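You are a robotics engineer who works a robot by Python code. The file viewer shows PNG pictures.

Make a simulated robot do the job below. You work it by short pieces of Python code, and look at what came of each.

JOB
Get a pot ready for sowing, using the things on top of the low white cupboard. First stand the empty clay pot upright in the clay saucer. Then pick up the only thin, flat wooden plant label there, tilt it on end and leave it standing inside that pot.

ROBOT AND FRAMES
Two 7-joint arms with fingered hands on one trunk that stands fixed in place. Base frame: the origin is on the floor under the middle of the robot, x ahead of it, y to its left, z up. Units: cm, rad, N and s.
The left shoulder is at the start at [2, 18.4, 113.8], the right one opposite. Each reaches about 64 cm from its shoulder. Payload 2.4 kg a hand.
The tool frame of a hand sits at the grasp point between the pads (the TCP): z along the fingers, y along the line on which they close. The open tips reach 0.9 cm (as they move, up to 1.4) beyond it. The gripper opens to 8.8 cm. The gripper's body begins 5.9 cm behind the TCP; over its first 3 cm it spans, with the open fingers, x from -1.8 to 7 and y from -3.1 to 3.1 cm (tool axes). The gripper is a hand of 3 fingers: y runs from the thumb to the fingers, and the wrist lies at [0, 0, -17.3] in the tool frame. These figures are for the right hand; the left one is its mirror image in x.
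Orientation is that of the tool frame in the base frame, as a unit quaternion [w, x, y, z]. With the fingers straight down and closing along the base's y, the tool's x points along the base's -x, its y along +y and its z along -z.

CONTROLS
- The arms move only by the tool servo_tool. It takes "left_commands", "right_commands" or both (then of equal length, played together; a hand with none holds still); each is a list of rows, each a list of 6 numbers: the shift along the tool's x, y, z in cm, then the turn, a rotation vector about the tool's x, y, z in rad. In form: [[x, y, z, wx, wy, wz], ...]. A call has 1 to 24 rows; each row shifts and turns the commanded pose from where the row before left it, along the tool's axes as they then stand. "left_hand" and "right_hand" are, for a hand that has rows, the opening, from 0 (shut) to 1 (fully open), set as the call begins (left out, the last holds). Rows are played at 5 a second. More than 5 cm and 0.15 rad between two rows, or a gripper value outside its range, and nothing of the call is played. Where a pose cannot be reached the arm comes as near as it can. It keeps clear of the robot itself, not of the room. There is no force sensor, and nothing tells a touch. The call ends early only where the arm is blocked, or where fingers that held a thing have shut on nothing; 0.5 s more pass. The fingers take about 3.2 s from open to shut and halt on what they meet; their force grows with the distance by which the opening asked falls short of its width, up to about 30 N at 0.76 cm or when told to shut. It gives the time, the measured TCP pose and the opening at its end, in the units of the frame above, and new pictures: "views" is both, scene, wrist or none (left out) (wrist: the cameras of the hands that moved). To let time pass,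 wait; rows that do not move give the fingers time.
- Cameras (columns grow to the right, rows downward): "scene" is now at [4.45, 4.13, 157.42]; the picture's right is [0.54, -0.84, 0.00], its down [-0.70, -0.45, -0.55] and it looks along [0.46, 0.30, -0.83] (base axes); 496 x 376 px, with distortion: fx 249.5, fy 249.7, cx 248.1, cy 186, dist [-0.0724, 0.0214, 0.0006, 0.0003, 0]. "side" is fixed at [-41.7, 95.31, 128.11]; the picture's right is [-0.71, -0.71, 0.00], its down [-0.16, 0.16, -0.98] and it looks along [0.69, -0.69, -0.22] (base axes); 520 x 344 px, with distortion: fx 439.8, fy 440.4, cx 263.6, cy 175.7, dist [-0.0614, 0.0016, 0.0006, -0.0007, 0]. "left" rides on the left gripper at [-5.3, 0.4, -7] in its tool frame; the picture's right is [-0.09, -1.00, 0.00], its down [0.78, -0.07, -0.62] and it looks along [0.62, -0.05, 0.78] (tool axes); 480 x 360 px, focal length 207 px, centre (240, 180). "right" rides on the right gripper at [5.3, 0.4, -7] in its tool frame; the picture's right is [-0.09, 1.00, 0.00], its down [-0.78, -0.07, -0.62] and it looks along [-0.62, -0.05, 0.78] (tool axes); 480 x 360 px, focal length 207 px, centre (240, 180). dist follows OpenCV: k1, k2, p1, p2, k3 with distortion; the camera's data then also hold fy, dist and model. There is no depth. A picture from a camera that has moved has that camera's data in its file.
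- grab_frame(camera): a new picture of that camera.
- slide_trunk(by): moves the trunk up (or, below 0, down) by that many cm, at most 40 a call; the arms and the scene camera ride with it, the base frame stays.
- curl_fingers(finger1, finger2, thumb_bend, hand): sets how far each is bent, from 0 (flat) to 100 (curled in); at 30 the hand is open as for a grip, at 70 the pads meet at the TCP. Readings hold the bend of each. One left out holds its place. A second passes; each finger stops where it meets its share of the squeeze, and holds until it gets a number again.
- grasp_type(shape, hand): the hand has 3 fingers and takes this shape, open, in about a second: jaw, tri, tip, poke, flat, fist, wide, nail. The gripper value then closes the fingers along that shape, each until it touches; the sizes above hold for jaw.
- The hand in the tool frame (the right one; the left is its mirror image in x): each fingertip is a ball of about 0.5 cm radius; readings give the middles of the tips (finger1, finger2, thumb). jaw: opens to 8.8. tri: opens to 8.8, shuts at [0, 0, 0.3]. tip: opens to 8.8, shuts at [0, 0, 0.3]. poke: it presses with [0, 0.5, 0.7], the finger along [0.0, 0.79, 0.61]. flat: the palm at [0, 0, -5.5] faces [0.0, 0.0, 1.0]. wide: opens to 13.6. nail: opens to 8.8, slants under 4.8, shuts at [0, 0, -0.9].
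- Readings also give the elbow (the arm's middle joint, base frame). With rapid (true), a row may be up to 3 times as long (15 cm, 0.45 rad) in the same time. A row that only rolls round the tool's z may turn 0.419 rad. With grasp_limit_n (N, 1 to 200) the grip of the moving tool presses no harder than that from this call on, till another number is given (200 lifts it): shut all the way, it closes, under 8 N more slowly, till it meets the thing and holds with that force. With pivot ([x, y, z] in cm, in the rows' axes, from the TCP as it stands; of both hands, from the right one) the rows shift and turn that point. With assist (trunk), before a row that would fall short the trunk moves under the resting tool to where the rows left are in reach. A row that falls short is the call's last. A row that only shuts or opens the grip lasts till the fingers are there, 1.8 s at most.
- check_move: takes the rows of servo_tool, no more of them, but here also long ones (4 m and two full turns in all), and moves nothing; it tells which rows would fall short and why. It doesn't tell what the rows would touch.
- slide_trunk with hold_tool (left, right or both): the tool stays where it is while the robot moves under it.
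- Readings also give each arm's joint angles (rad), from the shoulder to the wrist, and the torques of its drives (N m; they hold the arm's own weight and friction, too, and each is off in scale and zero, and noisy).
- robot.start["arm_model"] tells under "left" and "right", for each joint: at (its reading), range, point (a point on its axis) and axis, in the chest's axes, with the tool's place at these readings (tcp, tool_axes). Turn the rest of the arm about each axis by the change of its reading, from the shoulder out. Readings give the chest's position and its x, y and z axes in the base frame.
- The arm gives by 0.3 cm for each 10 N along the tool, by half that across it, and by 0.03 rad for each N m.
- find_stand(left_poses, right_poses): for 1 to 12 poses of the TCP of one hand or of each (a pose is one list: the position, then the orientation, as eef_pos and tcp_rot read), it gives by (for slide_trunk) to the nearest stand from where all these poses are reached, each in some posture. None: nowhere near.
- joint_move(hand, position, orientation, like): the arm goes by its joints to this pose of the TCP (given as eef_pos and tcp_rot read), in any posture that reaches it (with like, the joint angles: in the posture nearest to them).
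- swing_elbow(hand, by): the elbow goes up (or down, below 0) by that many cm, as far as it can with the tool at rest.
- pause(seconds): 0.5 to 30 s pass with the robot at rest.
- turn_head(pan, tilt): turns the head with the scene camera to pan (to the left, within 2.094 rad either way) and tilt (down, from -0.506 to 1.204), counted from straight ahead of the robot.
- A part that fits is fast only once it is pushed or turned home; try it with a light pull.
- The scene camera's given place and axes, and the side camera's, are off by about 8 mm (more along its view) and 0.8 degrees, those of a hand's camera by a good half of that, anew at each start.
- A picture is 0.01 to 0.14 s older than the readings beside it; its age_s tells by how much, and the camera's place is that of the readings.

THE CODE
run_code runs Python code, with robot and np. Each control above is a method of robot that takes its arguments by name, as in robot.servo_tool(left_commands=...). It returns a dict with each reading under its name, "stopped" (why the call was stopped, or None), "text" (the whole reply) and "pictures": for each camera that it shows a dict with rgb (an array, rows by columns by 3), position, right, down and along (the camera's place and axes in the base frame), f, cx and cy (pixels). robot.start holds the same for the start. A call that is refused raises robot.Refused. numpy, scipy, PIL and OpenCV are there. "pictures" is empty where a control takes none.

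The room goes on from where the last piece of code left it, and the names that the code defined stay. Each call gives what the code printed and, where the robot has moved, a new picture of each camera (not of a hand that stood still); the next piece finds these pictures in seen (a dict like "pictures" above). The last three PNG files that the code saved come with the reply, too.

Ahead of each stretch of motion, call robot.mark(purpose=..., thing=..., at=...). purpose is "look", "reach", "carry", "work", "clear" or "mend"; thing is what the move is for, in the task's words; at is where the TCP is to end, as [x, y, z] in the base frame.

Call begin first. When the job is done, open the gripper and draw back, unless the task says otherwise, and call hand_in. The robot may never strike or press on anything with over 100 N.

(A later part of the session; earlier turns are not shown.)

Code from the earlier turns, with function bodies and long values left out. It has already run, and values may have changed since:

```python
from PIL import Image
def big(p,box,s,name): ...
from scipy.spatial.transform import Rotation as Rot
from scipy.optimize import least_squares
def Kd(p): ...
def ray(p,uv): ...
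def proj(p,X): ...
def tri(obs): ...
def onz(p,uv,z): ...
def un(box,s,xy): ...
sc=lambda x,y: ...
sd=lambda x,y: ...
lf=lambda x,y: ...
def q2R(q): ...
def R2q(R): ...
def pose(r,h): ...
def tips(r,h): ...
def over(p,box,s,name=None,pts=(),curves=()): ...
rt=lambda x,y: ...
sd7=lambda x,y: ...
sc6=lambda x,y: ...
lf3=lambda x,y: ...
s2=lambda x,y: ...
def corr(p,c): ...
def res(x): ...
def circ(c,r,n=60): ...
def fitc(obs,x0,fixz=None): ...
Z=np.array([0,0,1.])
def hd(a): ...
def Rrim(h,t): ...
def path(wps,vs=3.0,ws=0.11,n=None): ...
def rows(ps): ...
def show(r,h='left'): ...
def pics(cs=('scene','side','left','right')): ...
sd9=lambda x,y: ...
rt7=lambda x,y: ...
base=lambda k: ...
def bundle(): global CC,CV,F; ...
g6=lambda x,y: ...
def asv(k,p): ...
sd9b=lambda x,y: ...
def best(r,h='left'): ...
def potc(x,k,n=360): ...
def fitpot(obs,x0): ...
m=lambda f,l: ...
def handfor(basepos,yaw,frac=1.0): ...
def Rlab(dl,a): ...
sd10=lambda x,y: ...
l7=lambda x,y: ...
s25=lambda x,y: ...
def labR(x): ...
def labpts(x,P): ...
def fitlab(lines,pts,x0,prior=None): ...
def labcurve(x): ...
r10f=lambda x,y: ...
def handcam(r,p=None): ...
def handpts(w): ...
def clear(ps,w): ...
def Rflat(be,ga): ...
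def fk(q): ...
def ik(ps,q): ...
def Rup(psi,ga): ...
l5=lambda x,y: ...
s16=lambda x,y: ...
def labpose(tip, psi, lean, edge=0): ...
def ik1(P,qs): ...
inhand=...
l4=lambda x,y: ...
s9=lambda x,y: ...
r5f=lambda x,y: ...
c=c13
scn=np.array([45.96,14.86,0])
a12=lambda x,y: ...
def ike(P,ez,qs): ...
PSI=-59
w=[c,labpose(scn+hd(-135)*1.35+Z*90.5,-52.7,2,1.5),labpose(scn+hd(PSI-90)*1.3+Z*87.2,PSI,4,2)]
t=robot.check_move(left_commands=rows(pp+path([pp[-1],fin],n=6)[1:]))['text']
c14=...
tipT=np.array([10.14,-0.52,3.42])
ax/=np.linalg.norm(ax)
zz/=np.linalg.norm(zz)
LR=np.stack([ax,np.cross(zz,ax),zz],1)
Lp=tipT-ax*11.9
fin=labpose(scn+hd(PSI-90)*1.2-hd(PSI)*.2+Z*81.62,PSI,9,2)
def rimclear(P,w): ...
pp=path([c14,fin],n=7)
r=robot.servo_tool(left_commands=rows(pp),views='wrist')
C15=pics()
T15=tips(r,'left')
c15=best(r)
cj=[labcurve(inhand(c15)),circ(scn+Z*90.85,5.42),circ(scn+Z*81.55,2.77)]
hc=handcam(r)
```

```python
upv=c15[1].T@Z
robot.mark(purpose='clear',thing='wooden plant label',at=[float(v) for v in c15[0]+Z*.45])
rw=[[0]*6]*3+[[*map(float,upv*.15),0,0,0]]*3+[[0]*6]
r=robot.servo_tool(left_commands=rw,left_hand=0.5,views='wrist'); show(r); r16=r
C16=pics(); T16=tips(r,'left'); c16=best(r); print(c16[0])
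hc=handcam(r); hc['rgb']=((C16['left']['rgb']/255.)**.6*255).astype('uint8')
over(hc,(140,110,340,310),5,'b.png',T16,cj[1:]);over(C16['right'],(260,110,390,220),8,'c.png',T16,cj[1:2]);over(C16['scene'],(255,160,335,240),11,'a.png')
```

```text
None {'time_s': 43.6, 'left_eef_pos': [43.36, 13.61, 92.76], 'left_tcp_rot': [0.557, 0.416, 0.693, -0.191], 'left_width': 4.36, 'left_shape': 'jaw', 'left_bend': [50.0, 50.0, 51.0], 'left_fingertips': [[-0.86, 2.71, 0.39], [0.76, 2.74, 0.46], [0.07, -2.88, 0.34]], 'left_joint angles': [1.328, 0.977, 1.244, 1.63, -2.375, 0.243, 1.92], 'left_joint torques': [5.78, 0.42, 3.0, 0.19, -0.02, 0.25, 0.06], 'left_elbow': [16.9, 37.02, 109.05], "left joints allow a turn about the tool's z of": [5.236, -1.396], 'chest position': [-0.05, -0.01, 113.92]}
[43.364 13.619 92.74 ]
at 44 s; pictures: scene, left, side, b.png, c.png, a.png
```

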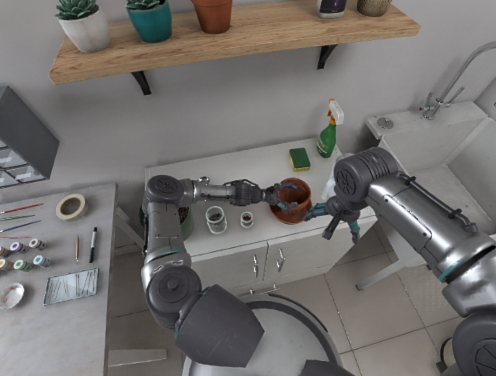

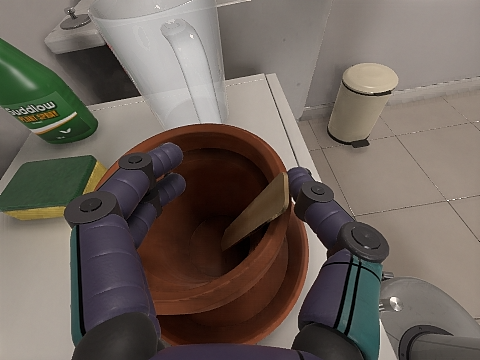

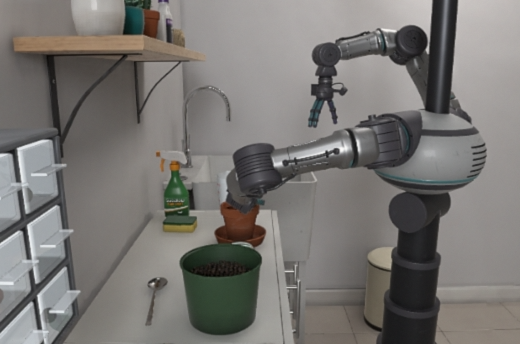

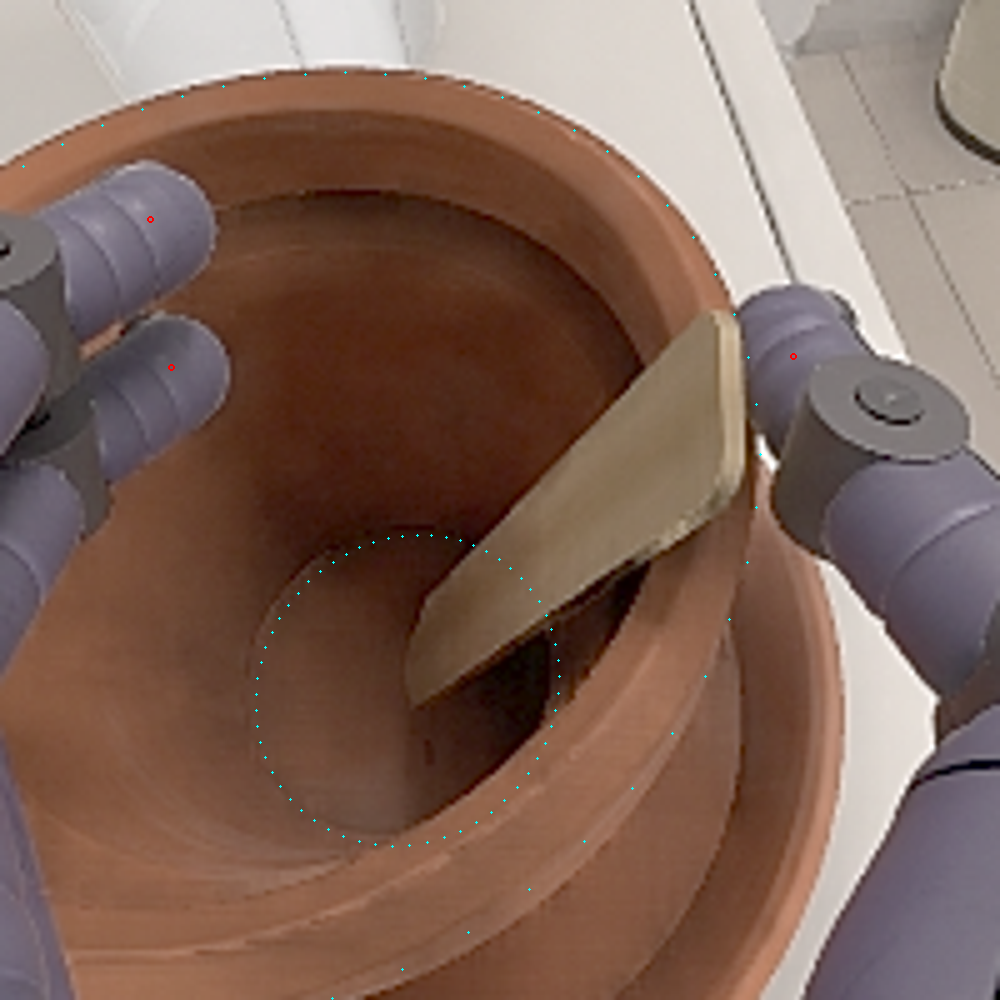

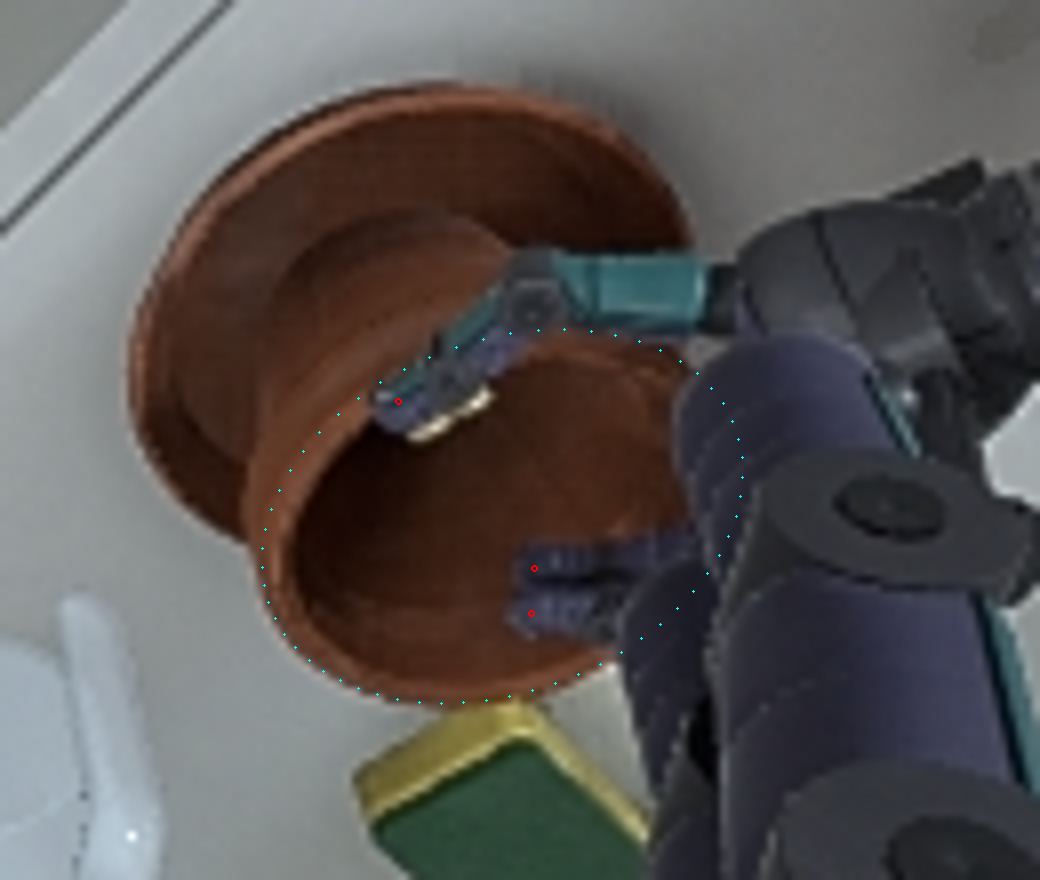

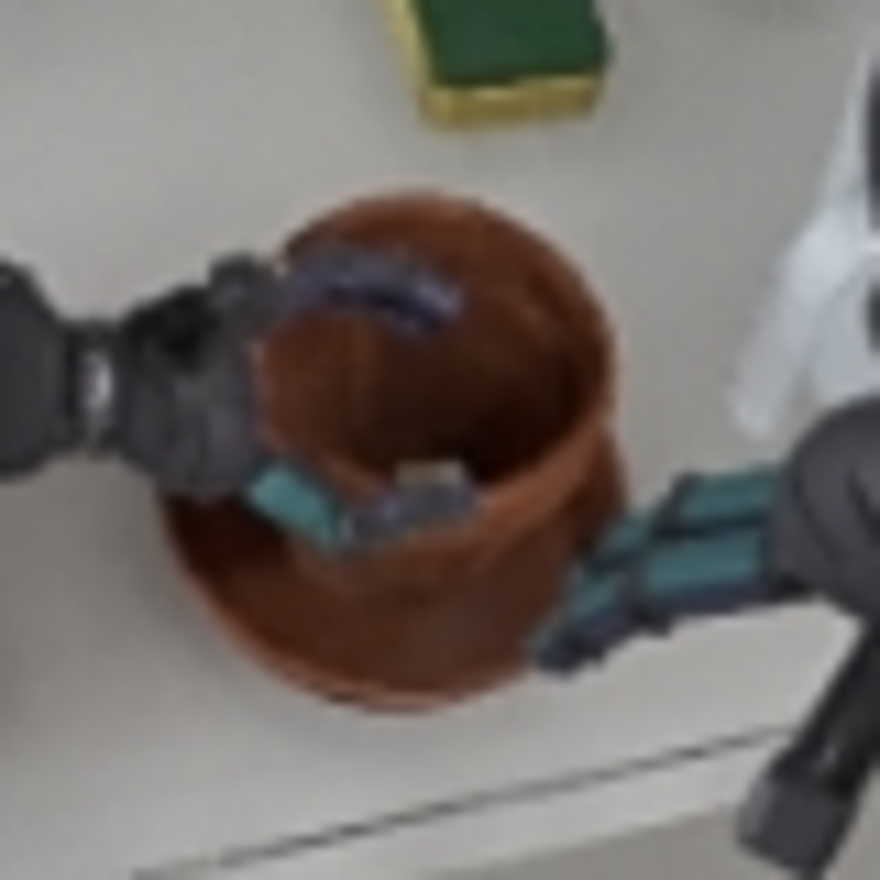

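```python
out=hd(PSI-90); back=-hd(PSI)
w=[c16,(c16[0]+out*.7+Z*.8,c16[1]),(c16[0]+out*1.0+Z*4+back*.8,c16[1]),(c16[0]+out*1.0+Z*12+back*7,c16[1])]
pp=path(w,vs=1.8)
t=robot.check_move(left_commands=rows(pp))['text']; print(t)
if t.startswith('every'):
    robot.mark(purpose='clear',thing='wooden plant label',at=[float(v) for v in w[-1][0]])
    r=robot.servo_tool(left_commands=rows(pp),left_hand=1.0,views='wrist'); show(r); r17=r
    C17=pics()
    hc=handcam(r); hc['rgb']=((C17['left']['rgb']/255.)**.7*255).astype('uint8')
    over(hc,(130,130,330,330),5,'b.png');over(C17['side'],(195,175,285,265),11,'a.png',(),cj[1:]);over(C17['scene'],(130,90,370,260),4,'c.png')
```

```text
every row is in reach
left fingertips at the last pose, as now bent (base frame): [[41.2, 20.1, 105.8], [41.2, 20.7, 104.3], [36.8, 17.3, 104.0]]
None {'time_s': 46.3, 'left_eef_pos': [38.77, 19.27, 104.69], 'left_tcp_rot': [0.557, 0.416, 0.693, -0.192], 'left_width': 8.8, 'left_shape': 'jaw', 'left_bend': [30.0, 30.0, 20.0], 'left_fingertips': [[-0.82, 4.88, 0.39], [0.83, 4.95, 0.39], [-0.1, -5.03, 0.31]], 'left_joint angles': [2.461, 1.168, 0.304, 1.981, -2.475, 0.333, 2.29], 'left_joint torques': [3.76, -3.56, 3.23, -0.68, 0.01, 0.2, 0.01], 'left_elbow': [10.11, 40.25, 119.87], "left joints allow a turn about the tool's z of": [5.585, -1.222], 'chest position': [-0.04, 0.01, 113.76]}
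at 46 s; pictures: scene, left, side, b.png, a.png, c.png
```

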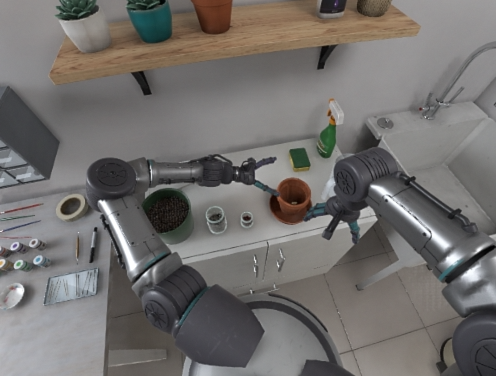

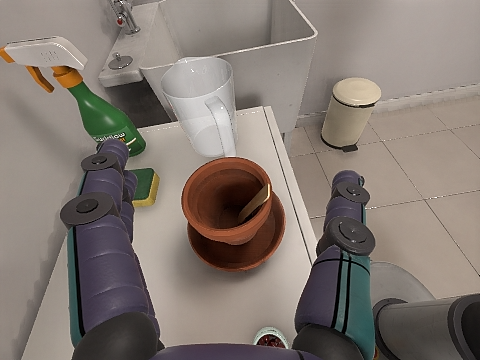

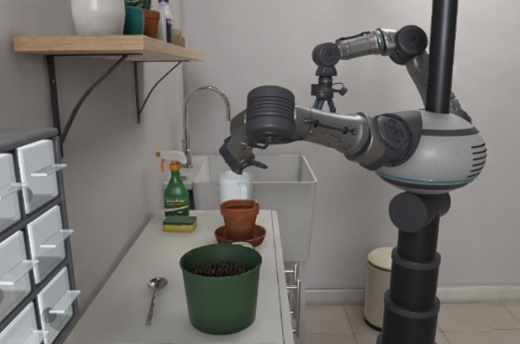

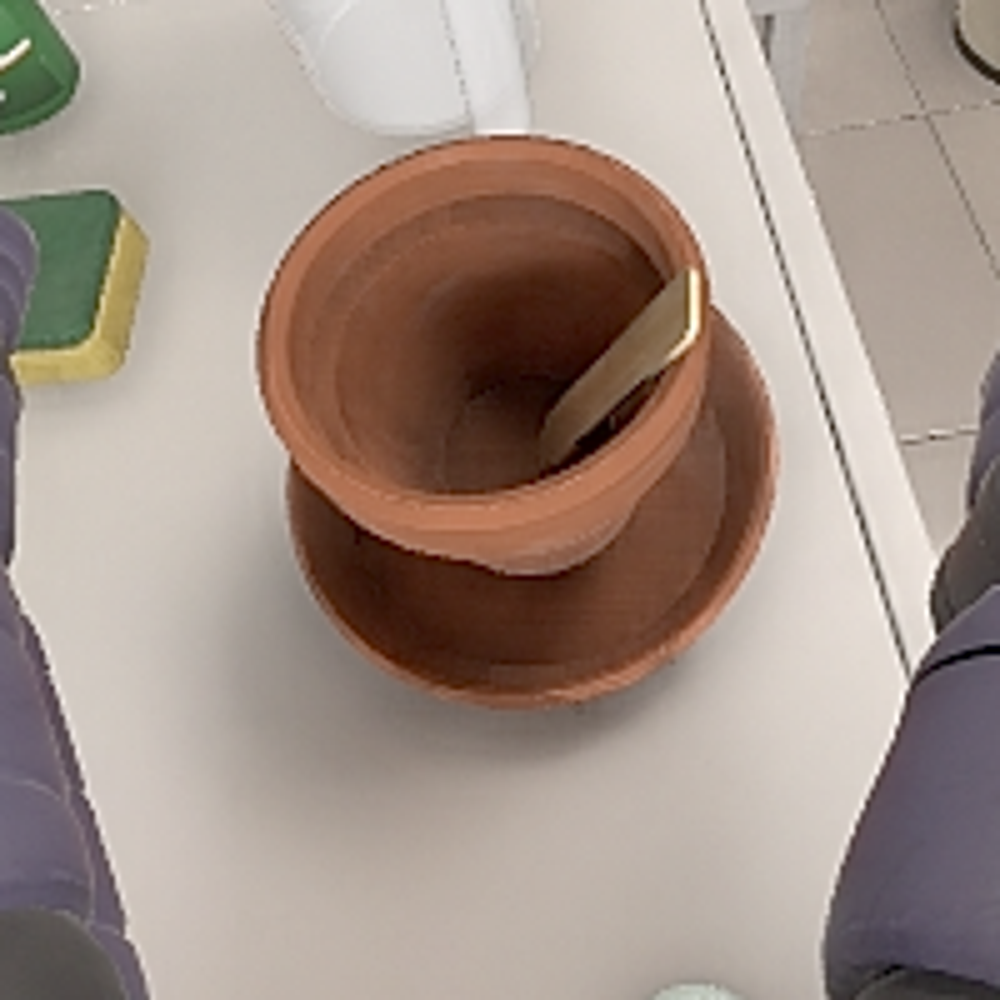

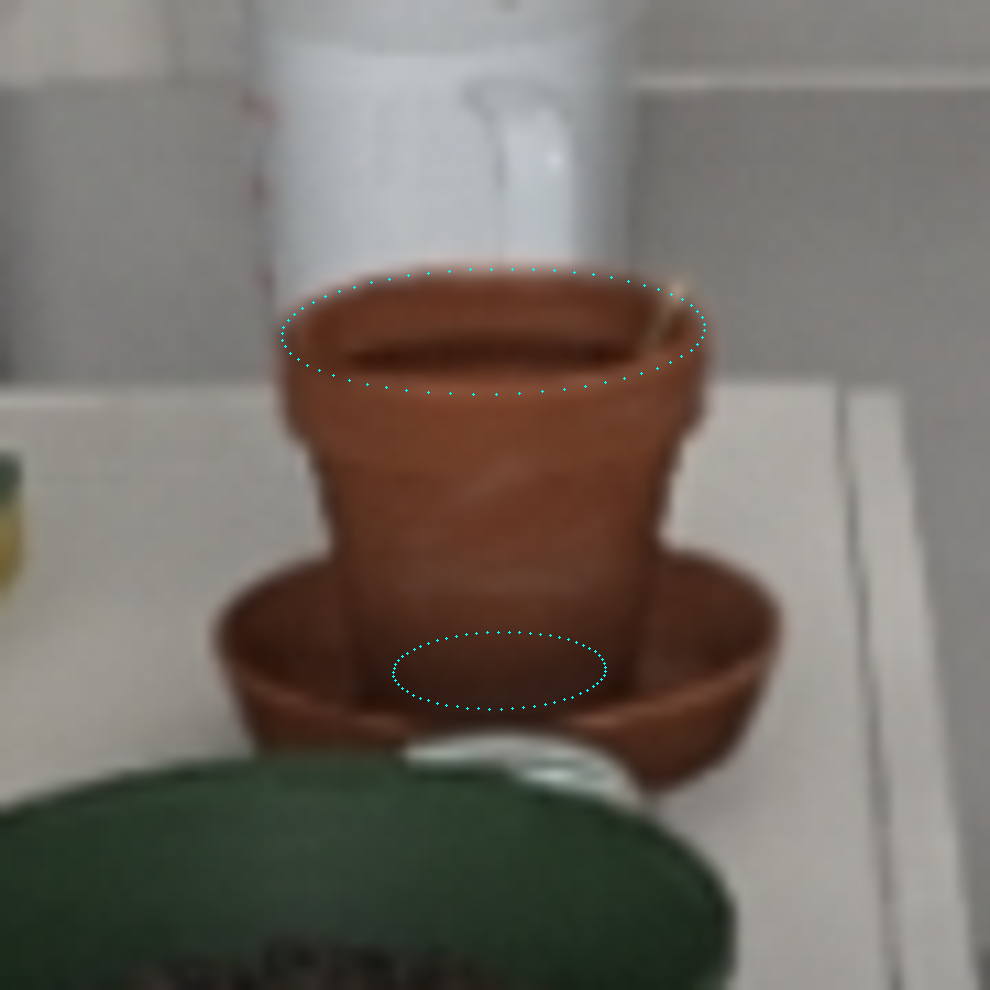

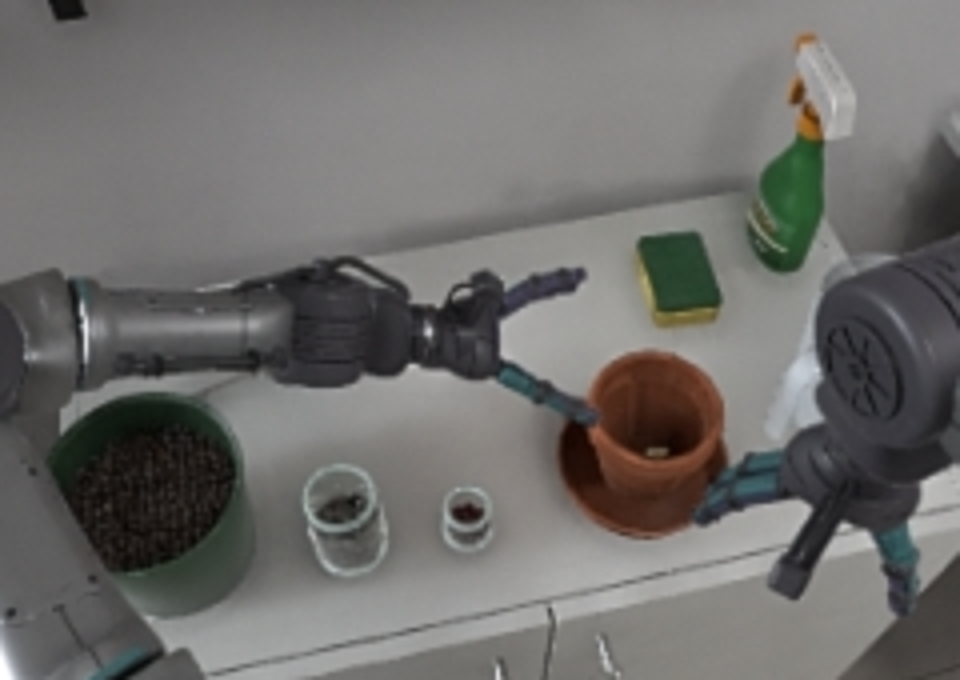

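```python
hc=handcam(r17)
top,e=tri([(hc,un((130,130),5,(695,305))),(C17['side'],un((195,175),11,(682,280))),(C17['scene'],un((130,90),4,(657,452)))])
bot=onz(handcam(r16),un((140,110),5,(407,665)),81.4); v=top-bot
print(top,e,bot,np.linalg.norm(v),np.degrees(np.arccos(v[2]/np.linalg.norm(v))))
robot.pause(seconds=2)
C18=pics(('left',))
a=over(C17['left'],(170,145,300,280),4); b=over(C18['left'],(170,145,300,280),4)
Image.fromarray(np.hstack([np.array(a),np.array(b)])).save('a.png')
```

```text
[41.228 12.795 92.659] [array([ 0.4, -0.4]), array([-0.1,  0.1]), array([-0.1, -0. ])] [46.151 14.656 81.4  ] 12.42860797742664 25.053578673962114
at 48 s; pictures: scene, side, a.png
```

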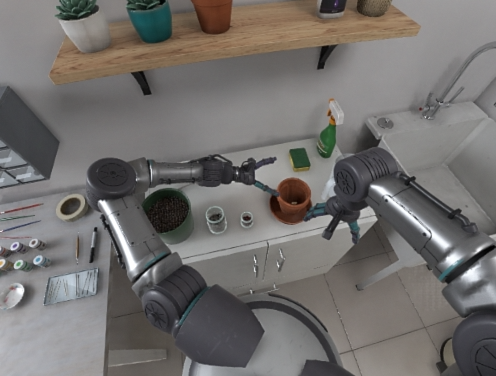

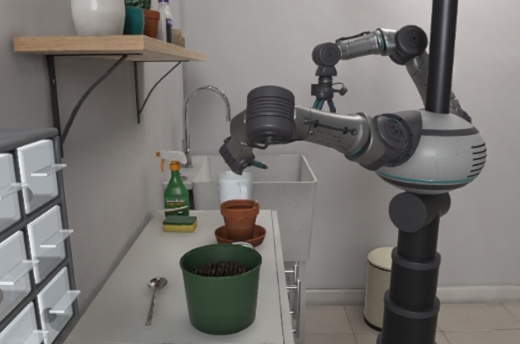

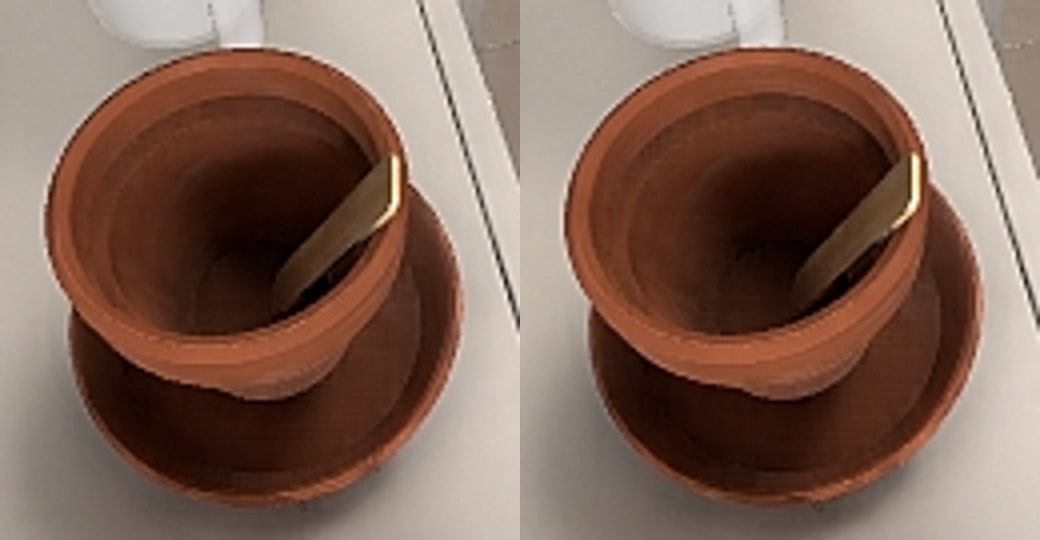

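Request:
hand_in()

```text
Handed in.
```

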